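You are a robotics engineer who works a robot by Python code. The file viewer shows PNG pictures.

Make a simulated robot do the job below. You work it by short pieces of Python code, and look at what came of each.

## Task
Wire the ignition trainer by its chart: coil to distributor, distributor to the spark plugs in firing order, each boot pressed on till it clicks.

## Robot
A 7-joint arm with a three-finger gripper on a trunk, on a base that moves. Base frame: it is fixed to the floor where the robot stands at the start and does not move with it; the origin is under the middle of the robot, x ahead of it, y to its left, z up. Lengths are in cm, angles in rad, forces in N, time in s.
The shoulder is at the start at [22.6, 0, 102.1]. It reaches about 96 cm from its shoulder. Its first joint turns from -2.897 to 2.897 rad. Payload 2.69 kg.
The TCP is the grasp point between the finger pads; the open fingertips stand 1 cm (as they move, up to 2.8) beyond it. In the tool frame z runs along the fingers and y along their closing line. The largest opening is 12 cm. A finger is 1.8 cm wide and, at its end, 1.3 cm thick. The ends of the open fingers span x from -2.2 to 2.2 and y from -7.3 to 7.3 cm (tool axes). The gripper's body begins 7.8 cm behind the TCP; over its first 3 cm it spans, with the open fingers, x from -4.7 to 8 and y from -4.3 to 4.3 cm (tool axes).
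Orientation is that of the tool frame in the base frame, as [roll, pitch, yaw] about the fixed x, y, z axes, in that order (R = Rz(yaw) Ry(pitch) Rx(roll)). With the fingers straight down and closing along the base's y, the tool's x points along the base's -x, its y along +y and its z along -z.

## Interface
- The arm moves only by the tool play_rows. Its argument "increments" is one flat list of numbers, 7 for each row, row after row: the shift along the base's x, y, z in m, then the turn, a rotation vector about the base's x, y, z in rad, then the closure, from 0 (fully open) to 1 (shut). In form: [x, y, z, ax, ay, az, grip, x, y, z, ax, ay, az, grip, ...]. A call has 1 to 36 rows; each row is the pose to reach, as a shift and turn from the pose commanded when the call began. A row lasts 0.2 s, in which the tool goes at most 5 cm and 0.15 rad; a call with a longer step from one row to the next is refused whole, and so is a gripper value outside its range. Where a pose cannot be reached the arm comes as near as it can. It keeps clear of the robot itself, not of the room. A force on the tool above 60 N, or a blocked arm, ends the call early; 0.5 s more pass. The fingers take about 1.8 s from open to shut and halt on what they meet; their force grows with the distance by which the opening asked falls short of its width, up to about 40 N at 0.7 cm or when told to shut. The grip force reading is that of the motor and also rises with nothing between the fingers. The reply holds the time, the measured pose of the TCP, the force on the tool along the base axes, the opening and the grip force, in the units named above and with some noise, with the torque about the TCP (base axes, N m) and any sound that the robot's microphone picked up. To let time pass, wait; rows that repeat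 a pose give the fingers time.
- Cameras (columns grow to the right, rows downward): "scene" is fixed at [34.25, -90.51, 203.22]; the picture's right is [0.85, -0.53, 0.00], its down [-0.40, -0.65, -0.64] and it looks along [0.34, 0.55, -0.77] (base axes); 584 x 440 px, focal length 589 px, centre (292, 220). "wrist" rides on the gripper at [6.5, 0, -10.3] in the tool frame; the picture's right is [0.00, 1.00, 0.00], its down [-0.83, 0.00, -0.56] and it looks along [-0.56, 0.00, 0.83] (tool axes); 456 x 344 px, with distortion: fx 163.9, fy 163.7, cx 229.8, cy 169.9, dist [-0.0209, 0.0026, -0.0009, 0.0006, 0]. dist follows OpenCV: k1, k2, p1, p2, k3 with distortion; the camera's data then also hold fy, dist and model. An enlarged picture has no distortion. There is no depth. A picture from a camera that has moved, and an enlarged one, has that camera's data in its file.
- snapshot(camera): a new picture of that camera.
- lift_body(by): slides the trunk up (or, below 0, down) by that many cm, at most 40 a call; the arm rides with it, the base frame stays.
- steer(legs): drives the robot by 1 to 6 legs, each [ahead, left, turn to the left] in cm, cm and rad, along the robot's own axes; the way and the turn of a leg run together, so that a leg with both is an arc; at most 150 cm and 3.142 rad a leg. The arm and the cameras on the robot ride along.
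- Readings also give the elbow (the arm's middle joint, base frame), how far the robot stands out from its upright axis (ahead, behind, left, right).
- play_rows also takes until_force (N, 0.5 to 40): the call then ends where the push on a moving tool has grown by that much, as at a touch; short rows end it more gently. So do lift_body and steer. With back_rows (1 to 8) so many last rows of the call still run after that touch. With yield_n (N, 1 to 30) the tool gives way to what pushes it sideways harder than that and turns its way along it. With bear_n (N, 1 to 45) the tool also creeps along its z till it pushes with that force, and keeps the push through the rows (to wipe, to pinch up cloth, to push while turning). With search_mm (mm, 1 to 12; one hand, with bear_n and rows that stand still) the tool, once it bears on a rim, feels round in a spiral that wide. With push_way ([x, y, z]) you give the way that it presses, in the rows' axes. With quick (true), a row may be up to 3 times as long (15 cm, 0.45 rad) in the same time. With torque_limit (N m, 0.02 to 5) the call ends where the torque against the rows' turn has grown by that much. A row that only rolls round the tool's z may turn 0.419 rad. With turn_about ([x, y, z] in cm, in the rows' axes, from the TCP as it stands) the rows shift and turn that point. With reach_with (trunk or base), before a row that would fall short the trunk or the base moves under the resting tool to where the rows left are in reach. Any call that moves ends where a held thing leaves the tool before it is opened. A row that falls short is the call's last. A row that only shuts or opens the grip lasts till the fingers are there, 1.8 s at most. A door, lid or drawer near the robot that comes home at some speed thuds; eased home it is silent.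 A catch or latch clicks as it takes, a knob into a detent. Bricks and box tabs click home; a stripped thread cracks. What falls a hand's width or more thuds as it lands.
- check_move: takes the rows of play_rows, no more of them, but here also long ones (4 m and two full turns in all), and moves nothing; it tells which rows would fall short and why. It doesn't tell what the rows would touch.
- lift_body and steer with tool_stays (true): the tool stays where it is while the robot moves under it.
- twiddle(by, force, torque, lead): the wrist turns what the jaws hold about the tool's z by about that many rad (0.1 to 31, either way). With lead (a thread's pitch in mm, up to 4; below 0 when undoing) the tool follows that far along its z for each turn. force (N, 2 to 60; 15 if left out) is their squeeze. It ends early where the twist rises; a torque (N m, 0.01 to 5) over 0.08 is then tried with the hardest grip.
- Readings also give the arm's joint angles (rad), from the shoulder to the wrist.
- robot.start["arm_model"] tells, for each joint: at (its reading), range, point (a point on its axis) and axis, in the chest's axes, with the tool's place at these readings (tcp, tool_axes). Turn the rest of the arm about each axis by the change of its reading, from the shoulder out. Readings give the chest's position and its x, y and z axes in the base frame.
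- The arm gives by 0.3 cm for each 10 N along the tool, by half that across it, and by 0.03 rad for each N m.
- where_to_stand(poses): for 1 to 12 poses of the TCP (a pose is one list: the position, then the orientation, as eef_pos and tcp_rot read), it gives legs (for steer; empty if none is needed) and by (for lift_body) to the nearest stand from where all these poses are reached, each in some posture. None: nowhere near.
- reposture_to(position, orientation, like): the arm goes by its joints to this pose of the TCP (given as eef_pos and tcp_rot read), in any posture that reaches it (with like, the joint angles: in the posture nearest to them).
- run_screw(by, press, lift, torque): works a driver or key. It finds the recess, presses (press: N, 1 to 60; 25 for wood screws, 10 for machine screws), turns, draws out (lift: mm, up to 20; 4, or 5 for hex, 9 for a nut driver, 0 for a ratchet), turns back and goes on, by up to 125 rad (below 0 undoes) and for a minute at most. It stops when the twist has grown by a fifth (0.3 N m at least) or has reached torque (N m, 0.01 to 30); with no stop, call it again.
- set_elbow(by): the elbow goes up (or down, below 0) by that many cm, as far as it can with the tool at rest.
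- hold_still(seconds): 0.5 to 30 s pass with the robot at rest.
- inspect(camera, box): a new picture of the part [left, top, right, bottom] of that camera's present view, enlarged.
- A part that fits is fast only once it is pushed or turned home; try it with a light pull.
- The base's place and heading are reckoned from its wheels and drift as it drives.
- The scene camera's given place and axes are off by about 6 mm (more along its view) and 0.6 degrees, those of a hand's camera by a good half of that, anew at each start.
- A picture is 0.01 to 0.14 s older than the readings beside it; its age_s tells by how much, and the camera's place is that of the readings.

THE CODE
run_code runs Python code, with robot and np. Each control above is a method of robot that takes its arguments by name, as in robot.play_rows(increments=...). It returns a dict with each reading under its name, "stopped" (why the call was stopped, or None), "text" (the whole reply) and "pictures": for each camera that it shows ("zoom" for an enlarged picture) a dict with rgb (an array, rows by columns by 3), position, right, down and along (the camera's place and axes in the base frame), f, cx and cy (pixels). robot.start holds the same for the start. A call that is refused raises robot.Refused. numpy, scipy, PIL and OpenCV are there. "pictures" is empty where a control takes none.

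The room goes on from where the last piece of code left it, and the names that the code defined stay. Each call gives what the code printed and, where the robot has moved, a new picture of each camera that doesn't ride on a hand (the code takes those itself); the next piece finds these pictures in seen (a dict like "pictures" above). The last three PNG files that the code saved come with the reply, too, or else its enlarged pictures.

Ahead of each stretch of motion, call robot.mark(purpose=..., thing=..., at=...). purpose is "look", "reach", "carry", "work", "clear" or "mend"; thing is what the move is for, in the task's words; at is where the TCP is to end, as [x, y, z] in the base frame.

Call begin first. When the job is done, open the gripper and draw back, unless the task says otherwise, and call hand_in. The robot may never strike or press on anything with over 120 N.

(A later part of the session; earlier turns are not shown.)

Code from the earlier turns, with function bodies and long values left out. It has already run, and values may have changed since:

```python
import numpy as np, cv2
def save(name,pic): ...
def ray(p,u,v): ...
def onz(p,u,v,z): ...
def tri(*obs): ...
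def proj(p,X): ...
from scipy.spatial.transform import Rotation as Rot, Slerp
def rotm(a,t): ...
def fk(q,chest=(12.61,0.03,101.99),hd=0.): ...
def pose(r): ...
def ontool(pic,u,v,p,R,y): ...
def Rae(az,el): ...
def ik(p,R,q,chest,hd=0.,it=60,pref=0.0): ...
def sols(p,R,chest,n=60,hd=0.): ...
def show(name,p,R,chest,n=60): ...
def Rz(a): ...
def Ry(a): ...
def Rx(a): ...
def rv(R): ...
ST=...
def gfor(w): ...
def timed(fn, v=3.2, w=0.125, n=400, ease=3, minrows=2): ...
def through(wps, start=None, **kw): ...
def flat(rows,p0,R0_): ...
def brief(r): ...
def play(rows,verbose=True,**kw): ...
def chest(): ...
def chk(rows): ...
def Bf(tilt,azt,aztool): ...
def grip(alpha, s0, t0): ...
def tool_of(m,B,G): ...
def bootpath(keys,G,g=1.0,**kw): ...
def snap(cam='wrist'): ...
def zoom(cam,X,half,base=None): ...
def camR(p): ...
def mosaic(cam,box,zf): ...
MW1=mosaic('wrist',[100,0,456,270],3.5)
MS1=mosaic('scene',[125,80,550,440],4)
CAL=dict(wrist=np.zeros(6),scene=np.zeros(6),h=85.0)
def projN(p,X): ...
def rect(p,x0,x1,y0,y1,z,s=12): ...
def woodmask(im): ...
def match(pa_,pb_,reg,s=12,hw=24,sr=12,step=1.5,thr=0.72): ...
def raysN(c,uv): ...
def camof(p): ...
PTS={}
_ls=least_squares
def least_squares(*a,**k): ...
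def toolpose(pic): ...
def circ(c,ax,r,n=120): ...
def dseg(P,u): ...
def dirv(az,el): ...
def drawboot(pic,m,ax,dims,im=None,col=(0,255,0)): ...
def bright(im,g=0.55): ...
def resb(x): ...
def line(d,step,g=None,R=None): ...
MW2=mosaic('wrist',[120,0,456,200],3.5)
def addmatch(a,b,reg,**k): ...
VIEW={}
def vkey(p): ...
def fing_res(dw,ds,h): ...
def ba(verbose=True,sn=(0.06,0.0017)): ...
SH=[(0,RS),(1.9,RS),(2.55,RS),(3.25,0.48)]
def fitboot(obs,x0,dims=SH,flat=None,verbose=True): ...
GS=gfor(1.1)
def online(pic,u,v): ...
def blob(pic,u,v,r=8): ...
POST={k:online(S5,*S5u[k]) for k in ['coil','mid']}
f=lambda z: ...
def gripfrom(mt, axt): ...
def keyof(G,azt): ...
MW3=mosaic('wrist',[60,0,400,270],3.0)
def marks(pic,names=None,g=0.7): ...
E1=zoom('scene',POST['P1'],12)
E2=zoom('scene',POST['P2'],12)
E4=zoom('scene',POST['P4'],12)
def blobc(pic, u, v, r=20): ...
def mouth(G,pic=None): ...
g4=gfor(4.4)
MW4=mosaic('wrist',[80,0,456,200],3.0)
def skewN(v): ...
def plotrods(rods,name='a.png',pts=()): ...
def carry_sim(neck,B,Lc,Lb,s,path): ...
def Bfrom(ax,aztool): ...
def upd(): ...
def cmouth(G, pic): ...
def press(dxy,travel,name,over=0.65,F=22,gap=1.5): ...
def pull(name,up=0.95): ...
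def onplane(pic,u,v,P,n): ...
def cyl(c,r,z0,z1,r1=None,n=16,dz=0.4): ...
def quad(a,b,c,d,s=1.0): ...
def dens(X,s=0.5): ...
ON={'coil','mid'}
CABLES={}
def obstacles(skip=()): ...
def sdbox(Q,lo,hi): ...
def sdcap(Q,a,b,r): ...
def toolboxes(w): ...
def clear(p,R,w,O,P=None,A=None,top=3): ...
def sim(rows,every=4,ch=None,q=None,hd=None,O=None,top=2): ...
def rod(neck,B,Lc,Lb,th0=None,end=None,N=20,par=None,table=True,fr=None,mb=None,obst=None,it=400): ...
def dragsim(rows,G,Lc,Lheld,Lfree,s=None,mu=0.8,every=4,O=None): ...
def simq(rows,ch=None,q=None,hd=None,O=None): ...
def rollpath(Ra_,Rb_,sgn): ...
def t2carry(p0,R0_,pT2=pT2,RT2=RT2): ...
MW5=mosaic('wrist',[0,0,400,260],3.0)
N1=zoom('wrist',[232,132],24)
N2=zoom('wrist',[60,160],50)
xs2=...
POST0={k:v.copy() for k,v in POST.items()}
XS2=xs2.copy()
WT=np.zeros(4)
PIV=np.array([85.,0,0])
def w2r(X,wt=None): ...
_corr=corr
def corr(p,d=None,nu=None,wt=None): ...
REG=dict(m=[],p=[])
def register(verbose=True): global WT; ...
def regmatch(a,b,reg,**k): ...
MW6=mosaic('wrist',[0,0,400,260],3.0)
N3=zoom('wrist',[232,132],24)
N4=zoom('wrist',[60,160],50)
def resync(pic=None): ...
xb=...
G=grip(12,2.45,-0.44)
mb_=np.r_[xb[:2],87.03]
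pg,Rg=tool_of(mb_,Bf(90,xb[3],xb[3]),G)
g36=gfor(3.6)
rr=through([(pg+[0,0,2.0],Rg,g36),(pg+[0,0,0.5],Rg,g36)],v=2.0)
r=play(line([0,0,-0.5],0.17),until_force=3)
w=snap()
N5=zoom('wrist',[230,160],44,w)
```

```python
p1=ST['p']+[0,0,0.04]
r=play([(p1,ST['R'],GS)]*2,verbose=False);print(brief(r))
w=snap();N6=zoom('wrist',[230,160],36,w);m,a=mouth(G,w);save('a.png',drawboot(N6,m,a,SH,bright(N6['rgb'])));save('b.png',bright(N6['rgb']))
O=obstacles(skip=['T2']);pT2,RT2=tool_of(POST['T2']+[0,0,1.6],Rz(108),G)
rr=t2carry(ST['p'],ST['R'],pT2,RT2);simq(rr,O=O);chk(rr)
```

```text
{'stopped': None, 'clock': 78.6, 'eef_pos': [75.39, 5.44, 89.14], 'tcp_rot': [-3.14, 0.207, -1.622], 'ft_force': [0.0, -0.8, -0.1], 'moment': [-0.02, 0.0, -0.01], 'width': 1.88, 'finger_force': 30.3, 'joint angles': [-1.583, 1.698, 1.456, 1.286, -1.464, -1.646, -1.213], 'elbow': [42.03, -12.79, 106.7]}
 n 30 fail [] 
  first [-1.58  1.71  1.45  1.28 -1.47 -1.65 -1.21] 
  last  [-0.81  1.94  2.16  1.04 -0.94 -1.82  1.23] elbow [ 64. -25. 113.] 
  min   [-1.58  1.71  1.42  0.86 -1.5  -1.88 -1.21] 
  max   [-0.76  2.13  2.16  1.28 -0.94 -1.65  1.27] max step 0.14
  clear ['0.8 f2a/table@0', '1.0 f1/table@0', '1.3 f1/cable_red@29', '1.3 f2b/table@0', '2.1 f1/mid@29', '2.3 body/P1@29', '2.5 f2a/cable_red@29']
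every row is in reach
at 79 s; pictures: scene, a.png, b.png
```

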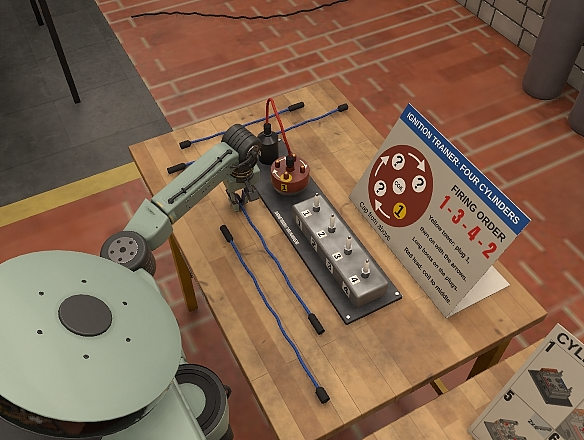

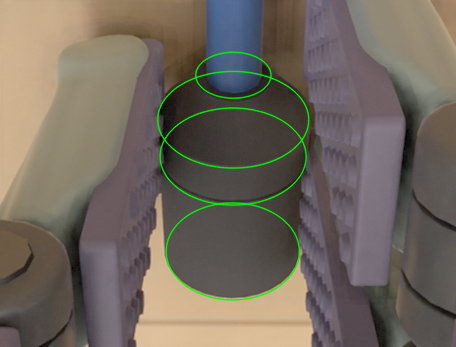

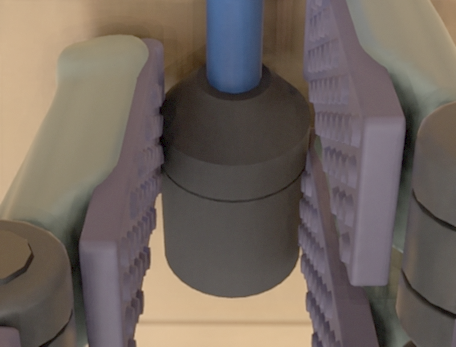

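```python
robot.mark(purpose='carry',thing='lead for plug 2, short boot to its tower',at=[round(float(v),1) for v in pT2])
r=play(rr)
def armclear(O,w=2.0,top=6):
    c_,h=chest();p,R,P,A=fk(np.array(ST['last']['joint angles']),c_,h);print('fk',p,clear(p,R,w,O,P,A,top))
armclear(O)
c=POST['T2'];w=snap();save('c.png',w);Q1=zoom('wrist',c+[0,0,0.8],48,w);Q2=zoom('scene',c+[0,0,2],20)
m,a=mouth(G,w);print(m,a,c)
save('a.png',drawboot(Q1,m,a,SH,marks(Q1)));save('b.png',drawboot(Q2,m,a,SH,marks(Q2)))
```

```text
clock: 85.0
eef_pos: [92.68, -1.12, 100.63]
tcp_rot: [-3.14, -1.36, 1.877]
ft_force: [-0.4, -0.2, -1.3]
moment: [0.02, -0.05, 0.01]
width: 1.92
finger_force: 30.0
joint angles: [-0.829, 1.93, 2.129, 1.038, -0.908, -1.831, 1.244]
elbow: [64.14, -25.13, 112.62]
joints allow a turn about the tool's z of: [1.745, -4.538]
trunk travel left (down, up): [-59.5, 1.8]
robot x, y, heading: [16.58, -48.78, 0.009]
stands out: [88.8, 30.6, 51.0, 30.6]
chest position: [29.09, -48.37, 101.74]
chest axes: [[1.0, 0.0032, -0.0001], [-0.0032, 1.0, 0.0], [0.0001, 0.0, 1.0]]
off [-0.02 -0.16 -0.1 ] ang 0.007
fk [ 92.54  -0.56 100.67] ['0.9 f1/cable_red', '1.7 f1/mid', '2.2 body/P1', '2.3 f2a/cable_red', '2.4 f2b/cable_red', '2.5 f2b/mid']
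[92.16  1.12 97.63] [-0.  0.  1.] [92.01  1.18 96.11]
mid [172.38  54.67]
T1 [ 37.88 140.47]
T2 [234.07 198.07]
T3 [131.58  21.97]
T4 [301.19  62.9 ]
mid [202.23 246.29]
T1 [145.69 435.06]
T2 [387.91 342.18]
T3 [ 20.72 264.86]
T4 [258.92 175.26]
at 86 s; pictures: scene, c.png, a.png, b.png
```

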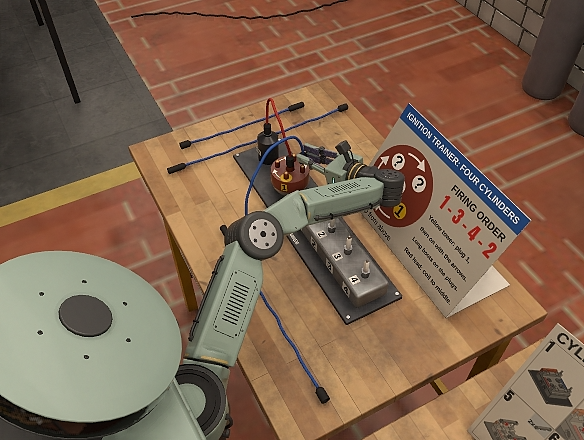

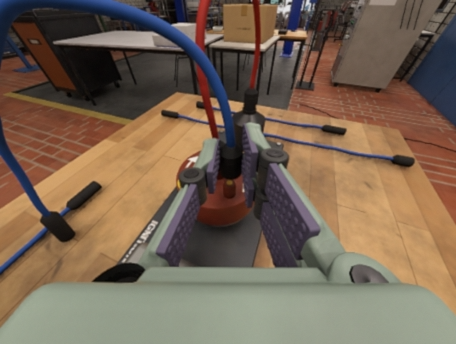

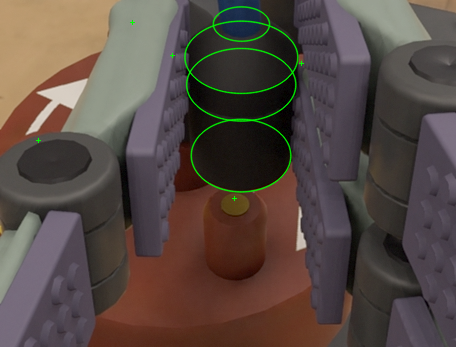

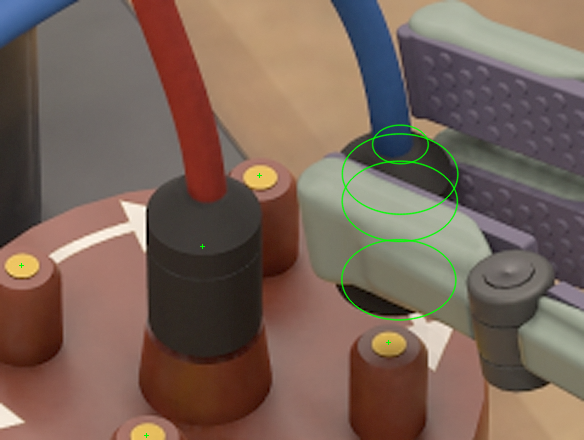

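```python
REG['p'].append((Q1,'T2',*blobc(Q1,235,204)));register()
m,a=cmouth(G,Q1);c=POST['T2'];print('model',m,c-m)
xb=fitboot([(Q1,'m',[(191,155),(291,155),(241,191),(210,183),(272,183)]),(Q2,'m',[(337,287),(390,315),(362,310),(418,308)]),(Q2,'sh',[(341,160),(451,170)]),(Q1,'sh',[(186,58),(298,58)])],[*m,0,89])
print(c-xb[:3])
def rayoff(pic,uv,ztop):
    # tower top on its known height, in the same (uncorrected-noise) view as the boot
    return onz(corr(pic,None,np.zeros(6)),*uv,ztop)
print('same view',rayoff(Q1,blobc(Q1,235,204),c[2])-mouth(G,Q1)[0])
save('b.png',drawboot(Q2,xb[:3],dirv(*xb[3:5]),SH,marks(Q2)))
```

```text
WT [-0.42  0.6   0.02] deg 0.18 sd [0.05 0.06 0.05] 0.10 rms 0.40
model [92.16  1.14 97.67] [-0.13  0.   -1.59]
boot [ 92.13   1.25  97.61 -75.1   88.88] max res 0.05
[-0.1  -0.11 -1.52]
same view [-0.11 -0.06 -1.56]
mid [202.23 246.29]
T1 [145.69 435.06]
T2 [387.91 342.18]
T3 [ 20.72 264.86]
T4 [258.92 175.26]
at 86 s; pictures: b.png
```

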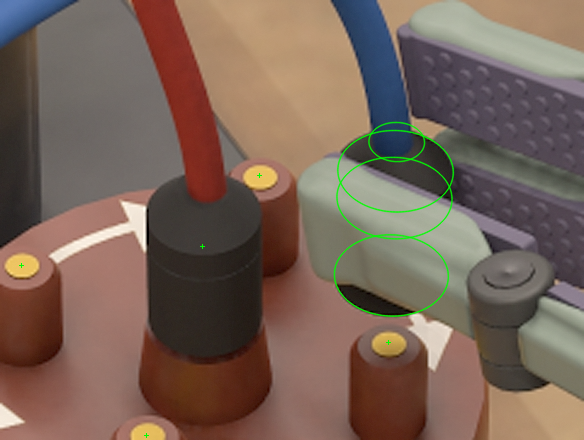

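```python
r=press([-0.11,-0.08],3.33,'short boot onto the tower for plug 2',over=0.7)
w=snap();print(mouth(G,w));armclear(O)
Q3=zoom('wrist',c,45,w);save('a.png',bright(Q3['rgb'],0.6));Q4=zoom('scene',c,20);save('b.png',bright(Q4['rgb'],0.7))
```

```text
clock: 89.7
eef_pos: [92.66, -1.24, 97.33]
tcp_rot: [3.106, -1.371, 1.915]
ft_force: [2.8, 1.0, 11.5]
moment: [0.24, 0.0, -0.09]
width: 1.88
finger_force: 30.2
joint angles: [-0.824, 1.888, 2.161, 1.058, -0.897, -1.827, 1.178]
elbow: [64.59, -24.9, 111.02]
joints allow a turn about the tool's z of: [1.92, -4.887]
trunk travel left (down, up): [-59.5, 1.8]
robot x, y, heading: [16.58, -48.78, 0.009]
stands out: [88.7, 30.6, 50.8, 30.6]
chest position: [29.07, -48.57, 101.76]
chest axes: [[1.0, 0.0032, 0.0008], [-0.0032, 1.0, 0.0006], [-0.0008, -0.0006, 1.0]]
heard: snap
off [ 0.07 -0.2   0.63] ang 0.013
(array([92.09,  0.87, 94.16]), array([-0.01, -0.01,  1.  ]))
fk [92.5  -0.9  97.25] ['0.3 f2b/cap', '1.3 body/P1', '1.4 f1/mid', '1.5 f1/cap', '1.7 f1/T1', '1.9 f1/cable_red']
at 90 s; pictures: scene, a.png, b.png
```

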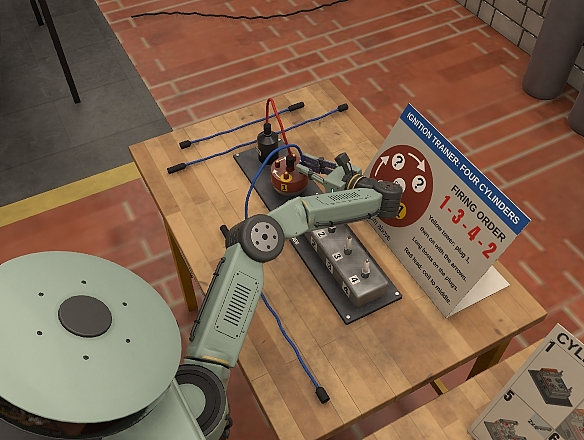

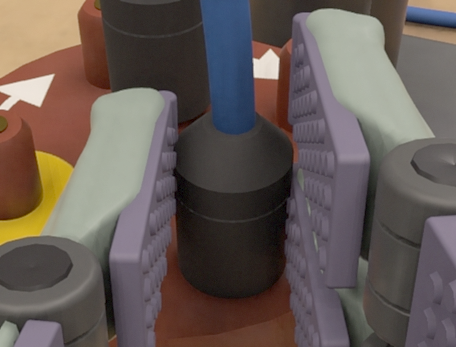

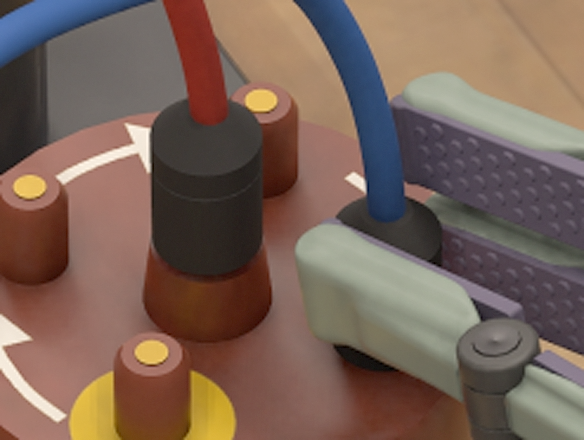

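```python
r=pull('short boot on the tower for plug 2',0.92);print(mouth(G));ON.add('T2')
w=snap();save('a.png',w)
U1=zoom('wrist',[48,200],30,w);save('b.png',bright(U1['rgb']))
```

```text
clock: 90.7
eef_pos: [92.73, -1.18, 97.39]
tcp_rot: [-3.122, -1.352, 1.864]
ft_force: [-1.7, -0.7, -7.2]
mean force: [0.0, 0.0, -5.57]
 []
off [ 0.14 -0.14 -0.23]
(array([92.04,  1.01, 94.26]), array([-0.  ,  0.01,  1.  ]))
at 91 s; pictures: scene, a.png, b.png
```

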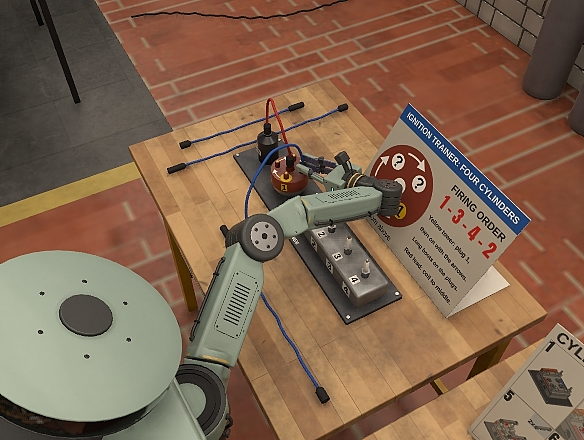

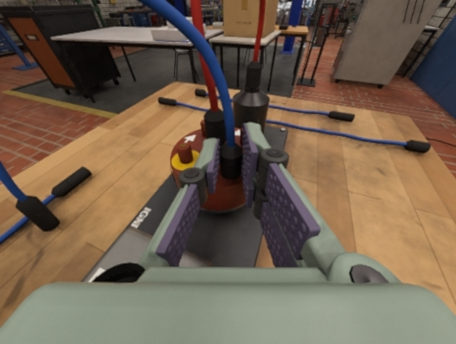

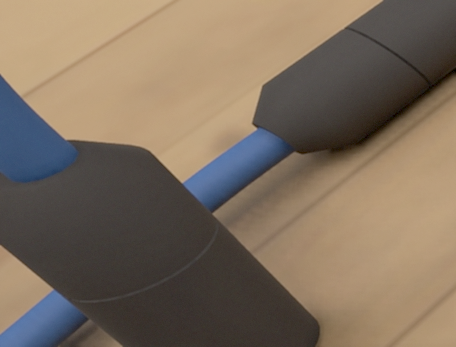

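```python
LG=[(0,0.9),(3.0,0.9),(4.45,0.9),(5.2,0.45)]
U2=zoom('wrist',[40,212],38,w);save('a.png',bright(U2['rgb']))
mf=onz(corr(w),47,222,86.2);print(mf)
d=mf-POST['T2'];azc=np.degrees(np.arctan2(d[1],d[0]))
th0=np.tile([0,0.14,0],(21,1)).astype(float)
def archto(post,Lheld_top,Lc,Lfree,m,B=None):
    neck=post+[0,0,Lheld_top];d=m-neck;Bn=Rz(np.degrees(np.arctan2(d[1],d[0])))
    s=rod(neck,Bn,Lc,Lfree,th0);X=s['X'].copy();X[-1]=m;N=np.zeros(len(X));N[-1]=300
    return rod(neck,Bn,Lc,Lfree,s['th'],fr=(X,N),end=None if B is None else (m,B))
s=archto(POST['T2'],1.45,37.8,5.2,mf);print(s['mouth'],s['B'][:,2]);CABLES['2']=s['X'][:-1]
O=obstacles()
p0=ST['p']+[0.05,-0.05,-0.25];Rc=ST['R']
GL=grip(25,2.7,-0.8);pg,Rg=tool_of(mf,Bfrom(s['B'][:,2],22),GL);print(pg,Rg[:,2])
rr=through([(p0-Rc[:,2]*4+[0,0,0.8],Rc,g36),([92.5,-12,105],Rae(95,17),g4),([80,-20,105],Rae(60,28),g4),(pg-Rg[:,2]*6.5+[0,0,1],Rg,g4)],start=(p0,Rc,g36),v=2.8,w=0.13);simq(rr,O=O)
```

```text
[69.99 -7.59 86.2 ]
[69.98 -7.59 86.54] [0.13 0.04 0.99]
[68.95 -8.04 90.26] [ 0.78  0.32 -0.55]
 n 22 fail [] 
  first [-0.81  1.89  2.15  1.05 -0.91 -1.84  1.19] 
  last  [-2.55  1.57  1.37  2.42 -1.41 -0.75  2.78] elbow [ 11. -26. 102.] 
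  min   [-2.55  1.57  1.16  1.04 -1.41 -1.93  1.16] 
  max   [-0.77  2.16  2.15  2.55 -0.91 -0.75  2.78] max step 0.20
  clear ['0.6 f2b/cap@0', '0.8 f1/T2@0', '0.9 f2b/T2@0', '1.0 f2a/T2@0', '2.3 k1/P1@2', '2.9 f1/P1@2', '3.8 f2a/cable_2@2']
at 91 s; pictures: a.png
```

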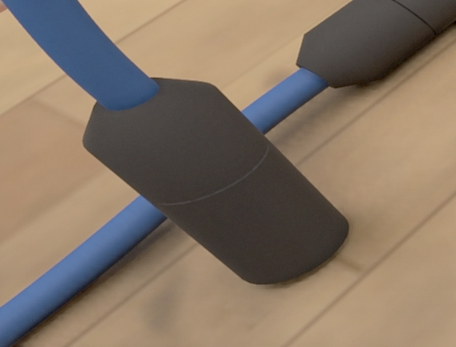

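```python
GL=grip(28,3.2,-0.8);pg,Rg=tool_of(mf,Bfrom(s['B'][:,2],76),GL);print(pg,Rg[:,2])
rr=through([(p0-Rc[:,2]*4+[0,0,1.0],Rc,g36),([91,-9,105],Rae(100,18),g4),([80,-13,103],Rae(88,26),g4),(pg-Rg[:,2]*5.5+[0,0,1.5],Rg,g4)],start=(p0,Rc,g36),v=2.6,w=0.13);simq(rr,O=O);chk(rr)
```

```text
[70.2  -8.96 90.77] [ 0.15  0.83 -0.53]
 n 18 fail [] 
  first [-0.81  1.89  2.15  1.05 -0.9  -1.84  1.19] 
  last  [-1.78  2.08  1.54  2.44 -1.04 -1.71  1.19] elbow [ 36. -17. 119.] 
  min   [-1.78  1.89  1.52  1.04 -1.12 -1.92  1.09] 
  max   [-0.77  2.16  2.15  2.44 -0.9  -1.71  1.2 ] max step 0.15
  clear ['0.5 f2b/cap@0', '0.8 f1/T2@0', '0.9 f2b/T2@0', '1.0 f2a/T2@0', '2.4 k1/P1@2', '3.1 f2b/P1@8', '3.2 f1/P1@2']
every row is in reach
at 91 s; pictures: scene
```

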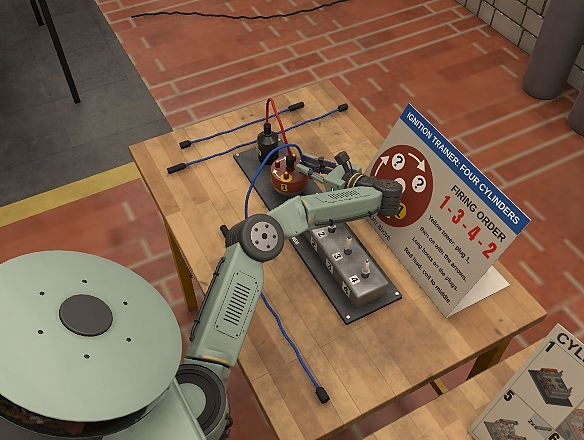

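```python
def release(p0,Rc,name,w=3.5):
    robot.mark(purpose='clear',thing=name,at=[round(float(v),1) for v in p0-Rc[:,2]*4])
    return play([(p0,Rc,GS),(p0,Rc,gfor(w))],verbose=False)
r=release(p0,Rc,'short boot on the tower for plug 2')
robot.mark(purpose='reach',thing='lead for plug 2, long boot',at=[round(float(v),1) for v in pg])
r=play(rr,verbose=False);print(brief(r))
w=snap();save('a.png',w)
V1=zoom('wrist',mf+[0,0,2.5],30,w);save('b.png',bright(V1['rgb']));V2=zoom('scene',mf+[0,0,2.5],22);save('c.png',bright(V2['rgb'],0.7))
```

```text
{'stopped': None, 'clock': 96.1, 'eef_pos': [69.49, -13.64, 95.1], 'tcp_rot': [-2.914, -0.996, 1.127], 'ft_force': [-0.1, -0.4, 0.7], 'moment': [0.02, 0.03, -0.01], 'width': 4.41, 'finger_force': 0.0, 'joint angles': [-1.772, 1.937, 1.504, 2.44, -0.963, -1.819, 1.255], 'elbow': [35.37, -15.05, 114.92]}
at 96 s; pictures: scene, a.png, b.png, c.png
```

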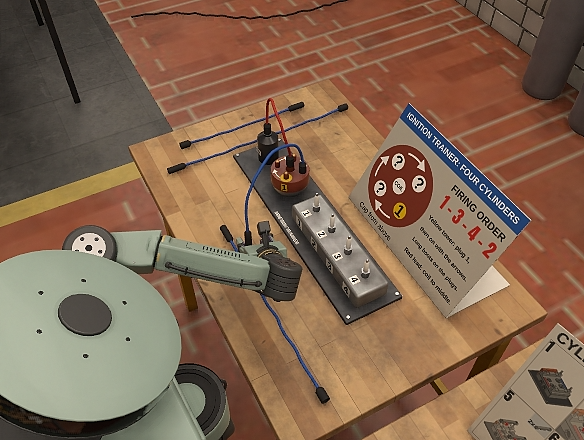

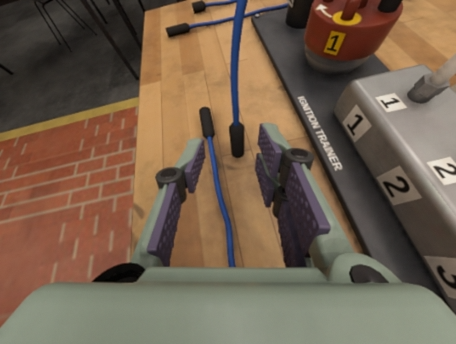

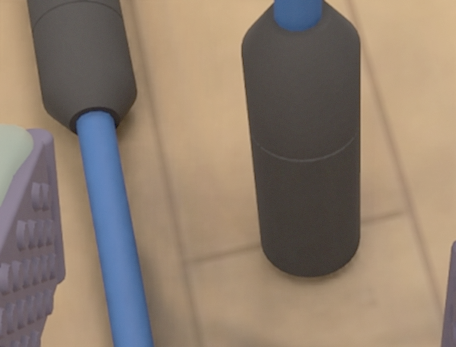

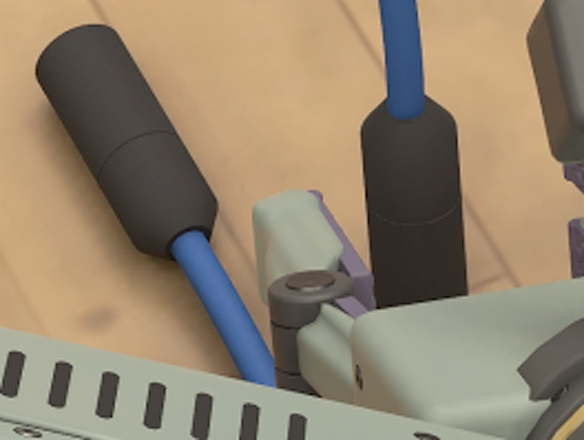

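```python
xb=fitboot([(V1,'m',[(262,243),(360,238),(310,277),(280,268),(342,267)]),(V1,'seam',[(252,133),(306,161),(360,128)]),(V1,'sh',[(242,50),(361,45)]),
 (V2,'seam',[(366,200),(414,224),(462,196)]),(V2,'sh',[(360,137),(457,132)]),
 (U2,'m',[(349,228),(262,284),(305,274),(335,251)]),(U2,'seam',[(160,204),(220,191),(268,146)]),(U2,'sh',[(83,145),(218,85)])],[*mf,0,85],dims=LG)
ax=dirv(*xb[3:5]);print(ax)
save('a.png',np.hstack([drawboot(V1,xb[:3],ax,LG,bright(V1['rgb'])),drawboot(U2,xb[:3],ax,LG,bright(U2['rgb']))]));save('b.png',drawboot(V2,xb[:3],ax,LG,bright(V2['rgb'])))
G=GL;pg,Rg=tool_of(xb[:3],Bfrom(ax,76),G);print(pg,Rg[:,2],clear(pg,Rg,4,obstacles(skip=['2'])))
```

```text
boot [71.02 -7.77 86.26 66.15 79.86] max res 0.10
[0.07 0.16 0.98]
[70.95 -8.6  90.96] [ 0.17  0.77 -0.62] ['1.4 f2b/table', '2.6 f1/table', '3.5 f2a/table']
at 96 s; pictures: a.png, b.png
```

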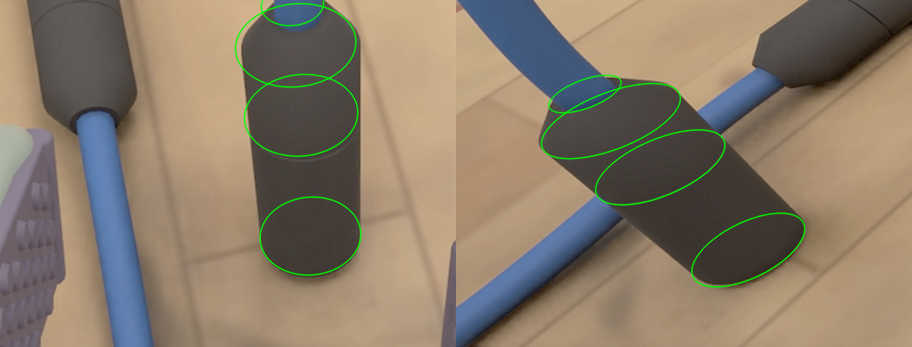

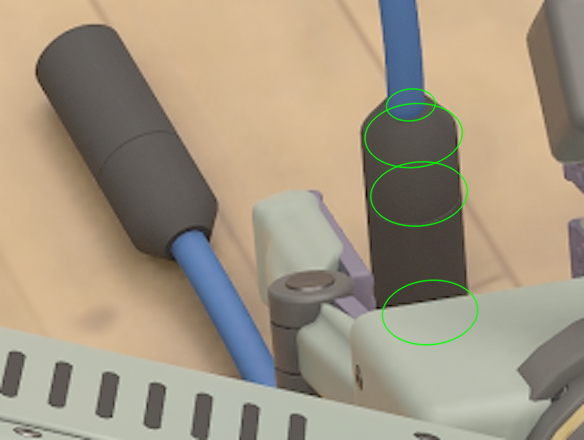

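```python
g34=gfor(3.6)
rr=through([(pg-Rg[:,2]*3.2,Rg,g4),(pg,Rg,g34)],v=1.6);simq(rr)
robot.mark(purpose='reach',thing='lead for plug 2, long boot',at=[round(float(v),1) for v in pg])
r=play(rr+[(pg,Rg,g34),(pg,Rg,GS),(pg,Rg,GS)],verbose=False);print(brief(r))
w=snap();V3=zoom('wrist',[230,155],40,w);m,a=mouth(G,w);save('a.png',np.hstack([drawboot(V3,m,a,LG,bright(V3['rgb'])),bright(V3['rgb'])]))
c=POST['P2']
keys=[keyof(G,66),[72,-9,92,8,60,70],[77,-14,100,8,50,50],[84,-17.2,102.5,4,50,28],[c[0],c[1],c[2]+1.5,0,50,20]]
rr=bootpath(keys,G,GS,v=2.2,w=0.11);O=obstacles(skip=['2','P2']);simq(rr,O=O)
```

```text
n 7 fail [] 
  first [-1.78  1.93  1.5   2.43 -0.97 -1.8   1.26] 
  last  [-1.82  1.83  1.58  2.31 -0.88 -1.65  1.32] elbow [ 33. -14. 111.] 
  min   [-1.82  1.83  1.49  2.31 -0.97 -1.8   1.26] 
  max   [-1.78  1.93  1.58  2.43 -0.88 -1.65  1.32] max step 0.04
{'stopped': None, 'clock': 99.0, 'eef_pos': [70.94, -8.88, 90.94], 'tcp_rot': [-3.091, -0.904, 1.284], 'ft_force': [-0.3, -0.1, -0.2], 'moment': [-0.03, -0.01, 0.01], 'width': 1.79, 'finger_force': 33.8, 'joint angles': [-1.826, 1.829, 1.574, 2.311, -0.888, -1.649, 1.323], 'elbow': [33.6, -13.88, 111.16]}
 n 17 fail [] 
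  first [-1.83  1.83  1.56  2.32 -0.89 -1.65  1.33] 
  last  [-1.78  1.68  1.24  2.2  -1.03 -1.04  2.18] elbow [ 35. -13. 107.] 
  min   [-1.9   1.68  1.12  2.2  -1.17 -1.65  1.33] 
  max   [-1.78  1.9   1.56  2.34 -0.89 -1.04  2.18] max step 0.08
  clear ['2.0 f2b/table@0', '3.1 f1/table@0', '4.0 f2a/table@0', '4.4 k2/table@0', '5.7 f2b/P3@16', '5.8 k2/P3@16', '6.3 f1/P1@16']
at 99 s; pictures: scene, a.png
```

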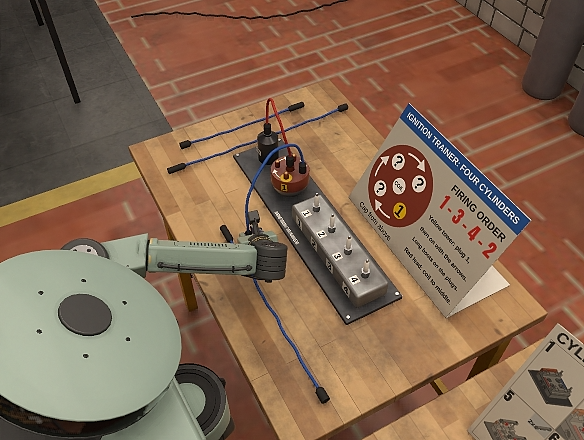

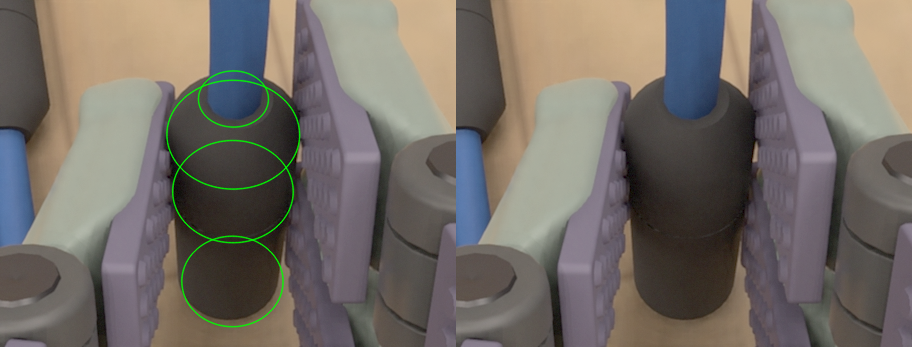

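```python
def refit(G,obs,dims,pic,extra=None):
    # boot pose in the tool frame from a hand picture; it lies between the pads, near the planned grip
    p,R=toolpose(pic);m0,a0=mouth(G,pic);C=dict(m=dims[0],seam=dims[1],sh=dims[2],n=dims[3]);mt0=R.T@(m0-p);at0=R.T@a0
    def unp(x):
        at=Rot.from_rotvec([0,x[3],0]).as_matrix()@at0+np.array([0,x[4],0]);return mt0+x[:3],at/np.linalg.norm(at)
    def f(x):
        mt,at=unp(x);m=p+R@mt;ax=R@at;out=[]
        for pc,k,pts in obs:
            c_=corr(pc,None,np.zeros(6)) if camof(pc)=='wrist' else corr(pc);uv,z=projN(c_,circ(m+C[k][0]*ax,ax,C[k][1]));out+=[dseg(uv,np.array(u))*z.mean()/c_['f']/0.03 for u in pts]
        return np.r_[out,x[:3]/0.15,x[3]/0.04,x[4]/0.04]
    s=_ls(f,np.zeros(5)+1e-3);print('shift',s.x[:3],'deg',np.degrees(s.x[3:]),'max',np.abs(s.fun).max().round(1));return gripfrom(*unp(s.x))
G=refit(G,[(V3,'m',[(178,277),(279,277),(228,320),(195,308),(262,308)]),(V3,'seam',[(233,235),(200,227),(268,227)]),(V3,'sh',[(168,128),(301,128),(200,80),(272,80)]),(V3,'n',[(237,127),(272,95)])],LG,V3)
keys=[keyof(G,66),[72,-9,92,8,60,70],[77,-14,100,8,50,50],[84,-17.2,102.5,4,50,28],[c[0],c[1],c[2]+1.5,0,50,20]]
rr=bootpath(keys,G,GS,v=2.2,w=0.11)
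robot.mark(purpose='carry',thing='lead for plug 2, long boot to plug 2',at=[round(float(v),1) for v in rr[-1][0]])
r=play(rr,verbose=False);print(brief(r))
def hoverlook(c,G,dims,hw=48,hs=22):
    w=snap();a_=zoom('wrist',c+[0,0,0.8],hw,w);b_=zoom('scene',c+[0,0,2.5],hs);m,a=mouth(G,w);print('mouth',m,a,'post',c)
    save('a.png',drawboot(a_,m,a,dims,marks(a_)));save('b.png',drawboot(b_,m,a,dims,marks(b_)));return a_,b_
X1,X2=hoverlook(c,G,LG)
```

```text
shift [ 0.15 -0.06  0.03] deg [1.1  1.17] max 2.1
{'stopped': None, 'clock': 103.0, 'eef_pos': [87.29, -18.49, 103.84], 'tcp_rot': [3.101, -1.061, 0.392], 'ft_force': [-0.7, -0.1, -0.4], 'moment': [0.0, 0.02, 0.02], 'width': 1.77, 'finger_force': 33.6, 'joint angles': [-1.782, 1.71, 1.243, 2.185, -1.065, -1.033, 2.159], 'elbow': [34.76, -13.06, 107.84]}
mouth [ 88.63 -18.01  99.39] [-0.  0.  1.] post [ 88.68 -17.79  98.05]
P2 [233.36 188.24]
P1 [159.32  75.63]
P2 [368.37 351.04]
at 103 s; pictures: scene, a.png, b.png
```

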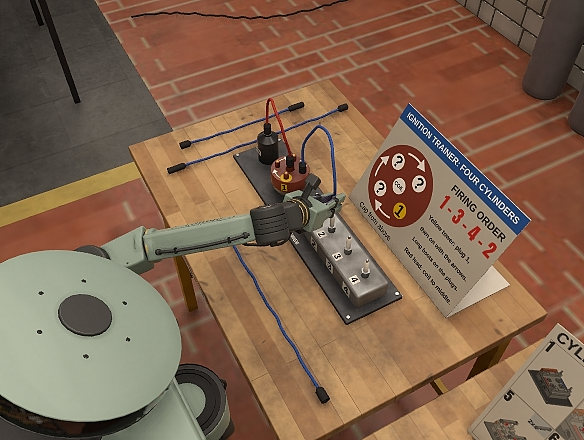

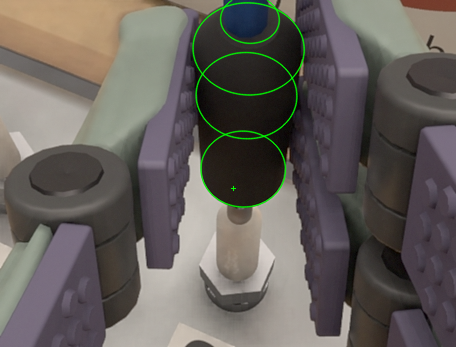

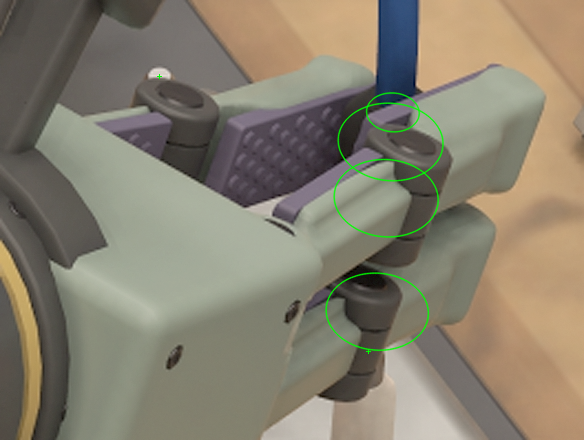

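```python
# plug shape from the scene close-up of plug 4 (front edges of its rings)
def ringfit(pic,top,pts,x0):
    c_=corr(pic)
    def f(x):
        uv,z=projN(c_,circ(top-[0,0,x[0]],np.array([0,0,1.]),x[1]));return [dseg(uv,np.array(u))*z.mean()/c_['f'] for u in pts]
    return _ls(f,x0).x
print('terminal base',ringfit(E4,POST['P4'],[(926-584,736-440),(905-584,719-440),(947-584,722-440)],[0.8,0.3]))
print('insulator base',ringfit(E4,POST['P3'],[(624-584,521-440),(589-584,492-440),(660-584,498-440)],[3.3,0.55]))
PL=[(0,0.22),(-0.75,0.29),(-3.4,0.52)]
im=bright(X1['rgb']).copy();c_=corr(X1,None,np.zeros(6))
for s_,r_ in PL:
    uv,_=projN(c_,circ(c+[0,0,s_],np.array([0,0,1.]),r_));cv2.polylines(im,[(uv*16).astype(np.int32)],True,(255,0,0),1,cv2.LINE_AA,4)
save('a.png',cv2.resize(im[150:340,160:320],None,fx=4,fy=4,interpolation=cv2.INTER_CUBIC))
```

```text
terminal base [0.67 0.29]
insulator base [4.17 0.53]
at 103 s; pictures: a.png
```

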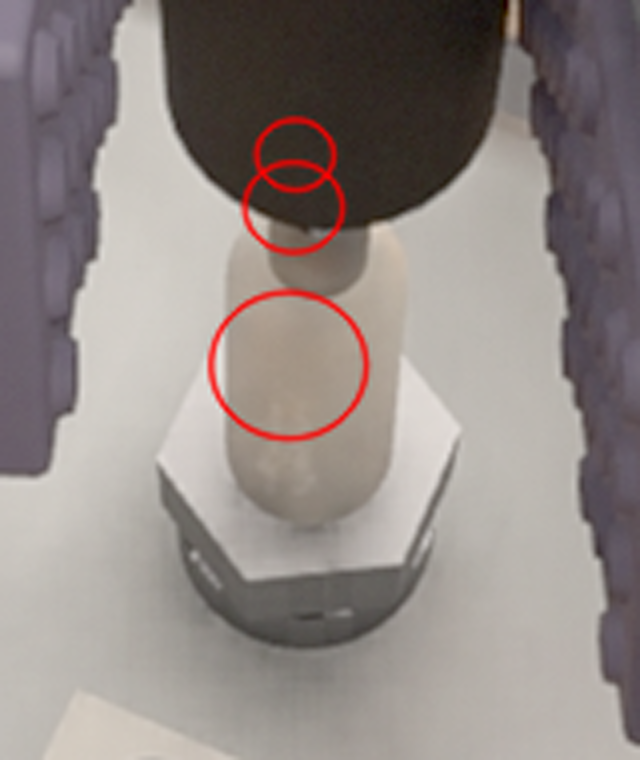

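```python
PL=[(0,0.22),(-0.68,0.29),(-4.17,0.53)]
def plugxy(pic,c,term,ins):
    c_=corr(pic,None,np.zeros(6));out=[]
    for (s_,r_),uv in zip(PL[1:],(term,ins)):
        if uv is None: continue
        X=onz(c_,*uv,c[2]+s_);d=X[:2]-c_['position'][:2];out.append(X[:2]+r_*d/np.linalg.norm(d))
    print('plug by rings',out);return np.mean(out,0)
pxy=plugxy(X1,c,(239.7,223.5),(237.5,281));m,a=mouth(G,X1);print(pxy-m[:2],c[:2]-m[:2],c[:2]-cmouth(G,X1)[0][:2])
```

```text
plug by rings [array([ 88.46, -18.06]), array([ 88.43, -18.1 ])]
[-0.19 -0.07] [0.05 0.22] [0.05 0.22]
at 103 s; pictures: none, as the robot has not moved
```

```python
r=press([-0.18,-0.05],4.25,'long boot onto plug 2',over=0.7,gap=1.6)
w=snap();print(mouth(G,w))
X3=zoom('wrist',c,45,w);save('a.png',bright(X3['rgb'],0.6));X4=zoom('scene',c,22);save('b.png',bright(X4['rgb'],0.7))
```

```text
clock: 107.8
eef_pos: [87.07, -18.52, 99.62]
tcp_rot: [3.1, -1.078, 0.39]
ft_force: [2.6, -0.3, 10.7]
moment: [0.04, -0.23, 0.05]
width: 1.77
finger_force: 33.7
joint angles: [-1.798, 1.63, 1.332, 2.241, -0.916, -1.011, 2.115]
elbow: [34.0, -12.88, 104.49]
joints allow a turn about the tool's z of: [1.047, -6.283]
trunk travel left (down, up): [-59.5, 1.8]
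robot x, y, heading: [16.58, -48.78, 0.009]
stands out: [74.6, 30.6, 42.5, 30.6]
chest position: [29.06, -48.67, 101.69]
chest axes: [[1.0, 0.0032, 0.0007], [-0.0032, 1.0, 0.0004], [-0.0007, -0.0004, 1.0]]
heard: snap
off [ 0.11 -0.13  0.61] ang 0.017
(array([ 88.54, -17.97,  95.07]), array([-0.01, -0.  ,  1.  ]))
at 108 s; pictures: scene, a.png, b.png
```

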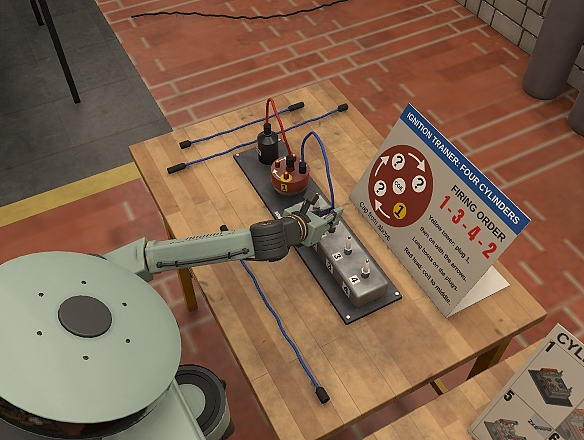

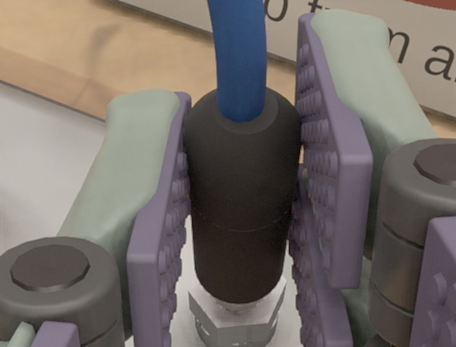

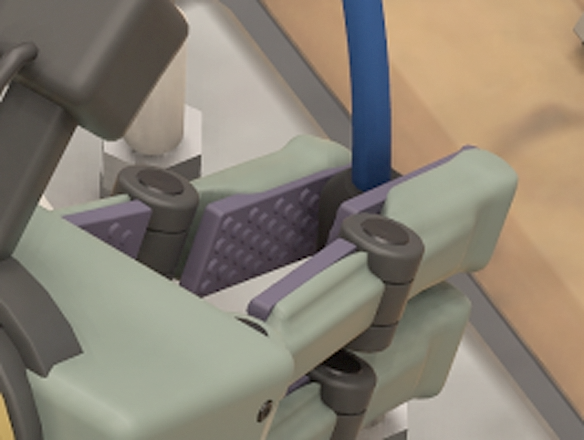

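```python
r=pull('long boot on plug 2',0.9);print(mouth(G));ON.add('P2')
def loop(a,b,Lc,Lb=5.2,top=1.45,depth=3.0):
    d=b-a;az=np.degrees(np.arctan2(d[1],d[0]));th=np.tile([0,0.15,0],(21,1)).astype(float)
    s=rod(a+[0,0,top],Rz(az),Lc,Lb,th,end=(b-[0,0,depth],Rz(az+180)),it=3000);return s['X'][:-1]
CABLES['2']=loop(POST['T2'],POST['P2'],37.8);CABLES['red']=loop(POST['mid'],POST['coil'],29.4,3.25,depth=1.8);print(CABLES['2'][:,2].max(),CABLES['red'][:,2].max())
z=zoom('scene',[90,-5,104],60);im=z['rgb'].copy()
for X in CABLES.values(): cv2.polylines(im,[projN(corr(z),X)[0].astype(np.int32)],False,(0,255,0),1)
save('b.png',im)
O=obstacles(skip=['T1']);G1=grip(12,2.45,-0.44);c=POST['T1']
k1=[[71.5,34,87,90,-4,0],[71.2,34,93,86,-4,3],[68,31,108,55,-15,12],[68,20,113,45,-65,12],[75,7,111,35,-115,8],[83,2,105,14,-140,4],[c[0],c[1],c[2]+1.6,0,-140,2]]
rr=bootpath(k1,G1,GS,v=2.4,w=0.12)
ss=dragsim(rr,G1,31.9,3.25,5.2,O=O,every=3)
plotrods(list(CABLES.values())+[s['X'] for s in ss[::5]]+[ss[-1]['X']])
for sh in [(31,15),(33,17)]:
    ch=(sh[0]-10,sh[1],102);print(sh)
    q,ok,P=ik(*rr[0][:2],[-1.3,1.6,1.3,1.7,-1.6,-1.4,2.8],ch);simq(rr,ch=ch,q=q,O=O,hd=0)
```

```text
clock: 108.9
eef_pos: [87.1, -18.54, 99.75]
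tcp_rot: [3.104, -1.058, 0.39]
ft_force: [0.1, 0.8, -8.3]
mean force: [0.35, 0.75, -6.89]
 []
off [ 0.14 -0.15 -0.16]
(array([ 88.58, -17.9 ,  95.14]), array([0.01, 0.  , 1.  ]))
112.6636196286424 110.6887306789393
0 neck [75. 34. 88.] free mouth [111.7  31.2  86.7] tilt 92 az 176 10.2 board hand 1.8 f2a
3 neck [74. 34. 94.] free mouth [110.4  31.3  86.7] tilt 90 az 176 10.1 board hand 1.8 f2a
6 neck [ 73.  33. 101.] free mouth [106.7  31.4  86.7] tilt 70 az 179 10.0 board hand 1.7 f2a
9 neck [ 71.  31. 107.] free mouth [99.4 30.5 86.7] tilt 45 az -176 8.4 board hand 1.7 f2a
12 neck [ 70.  27. 113.] free mouth [87.8 18.1 86.8] tilt 16 az 153 -0.1 coilbody hand 1.5 f2a
15 neck [ 70.  21. 115.] free mouth [80.4  8.  88. ] tilt 10 az 129 1.5 board hand 1.3 f2a
18 neck [ 69.  15. 115.] free mouth [73.3 -2.  89. ] tilt 10 az 104 8.0 board hand 1.2 f2a
21 neck [ 72.   9. 114.] free mouth [68.4 -9.  88.9] tilt 11 az 79 12.4 board hand 1.1 f2a
24 neck [ 76.   4. 113.] free mouth [ 65.9 -11.4  88.4] tilt 12 az 56 13.5 cable_red hand 1.1 f2a
27 neck [ 82.   2. 109.] free mouth [ 67.1 -10.8  86.8] tilt 13 az 40 8.0 cable_red hand 1.1 f2a
30 neck [ 86.   1. 103.] free mouth [ 67.  -10.9  86.7] tilt 23 az 31 3.5 cable_red hand 1.1 body
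32 neck [ 87.   1. 101.] free mouth [ 66.9 -11.   86.7] tilt 26 az 31 2.6 cable_red hand 0.9 body
(31, 15)
 n 33 fail [17, 18, 19, 20, 21, 22, 23, 24, 25] 
  first [-1.21  1.77  1.47  1.73 -1.81 -1.86  2.67] 
  last  [-0.75  1.87  1.58  2.35 -0.42 -1.57  1.36] elbow [ 59.  36. 112.] 
  min   [-1.52  1.77  0.68  1.73 -1.85 -2.    1.36] 
  max   [-0.74  2.16  1.58  2.57 -0.4  -1.57  2.67] max step 0.16
  clear ['0.5 f2a/table@0', '1.1 f1/table@0', '1.1 f2b/table@0', '1.6 f1/cable_red@32', '1.7 f1/mid@32', '3.1 f2b/mid@32', '3.3 f2a/cable_red@32']
(33, 17)
 n 33 fail [17, 18, 19, 20, 21, 22, 23, 24, 25] 
  first [-1.24  1.77  1.45  1.82 -1.84 -1.85  2.59] 
  last  [-0.68  1.86  1.57  2.37 -0.44 -1.65  1.34] elbow [ 62.  36. 112.] 
  min   [-1.52  1.77  0.63  1.82 -1.88 -2.01  1.34] 
  max   [-0.65  2.16  1.57  2.57 -0.44 -1.65  2.59] max step 0.17
  clear ['0.5 f2a/table@0', '1.1 f1/table@0', '1.1 f2b/table@0', '1.6 f1/cable_red@32', '1.7 f1/mid@32', '3.1 f2b/mid@32', '3.3 f2a/cable_red@32']
at 109 s; pictures: scene, b.png, a.png
```

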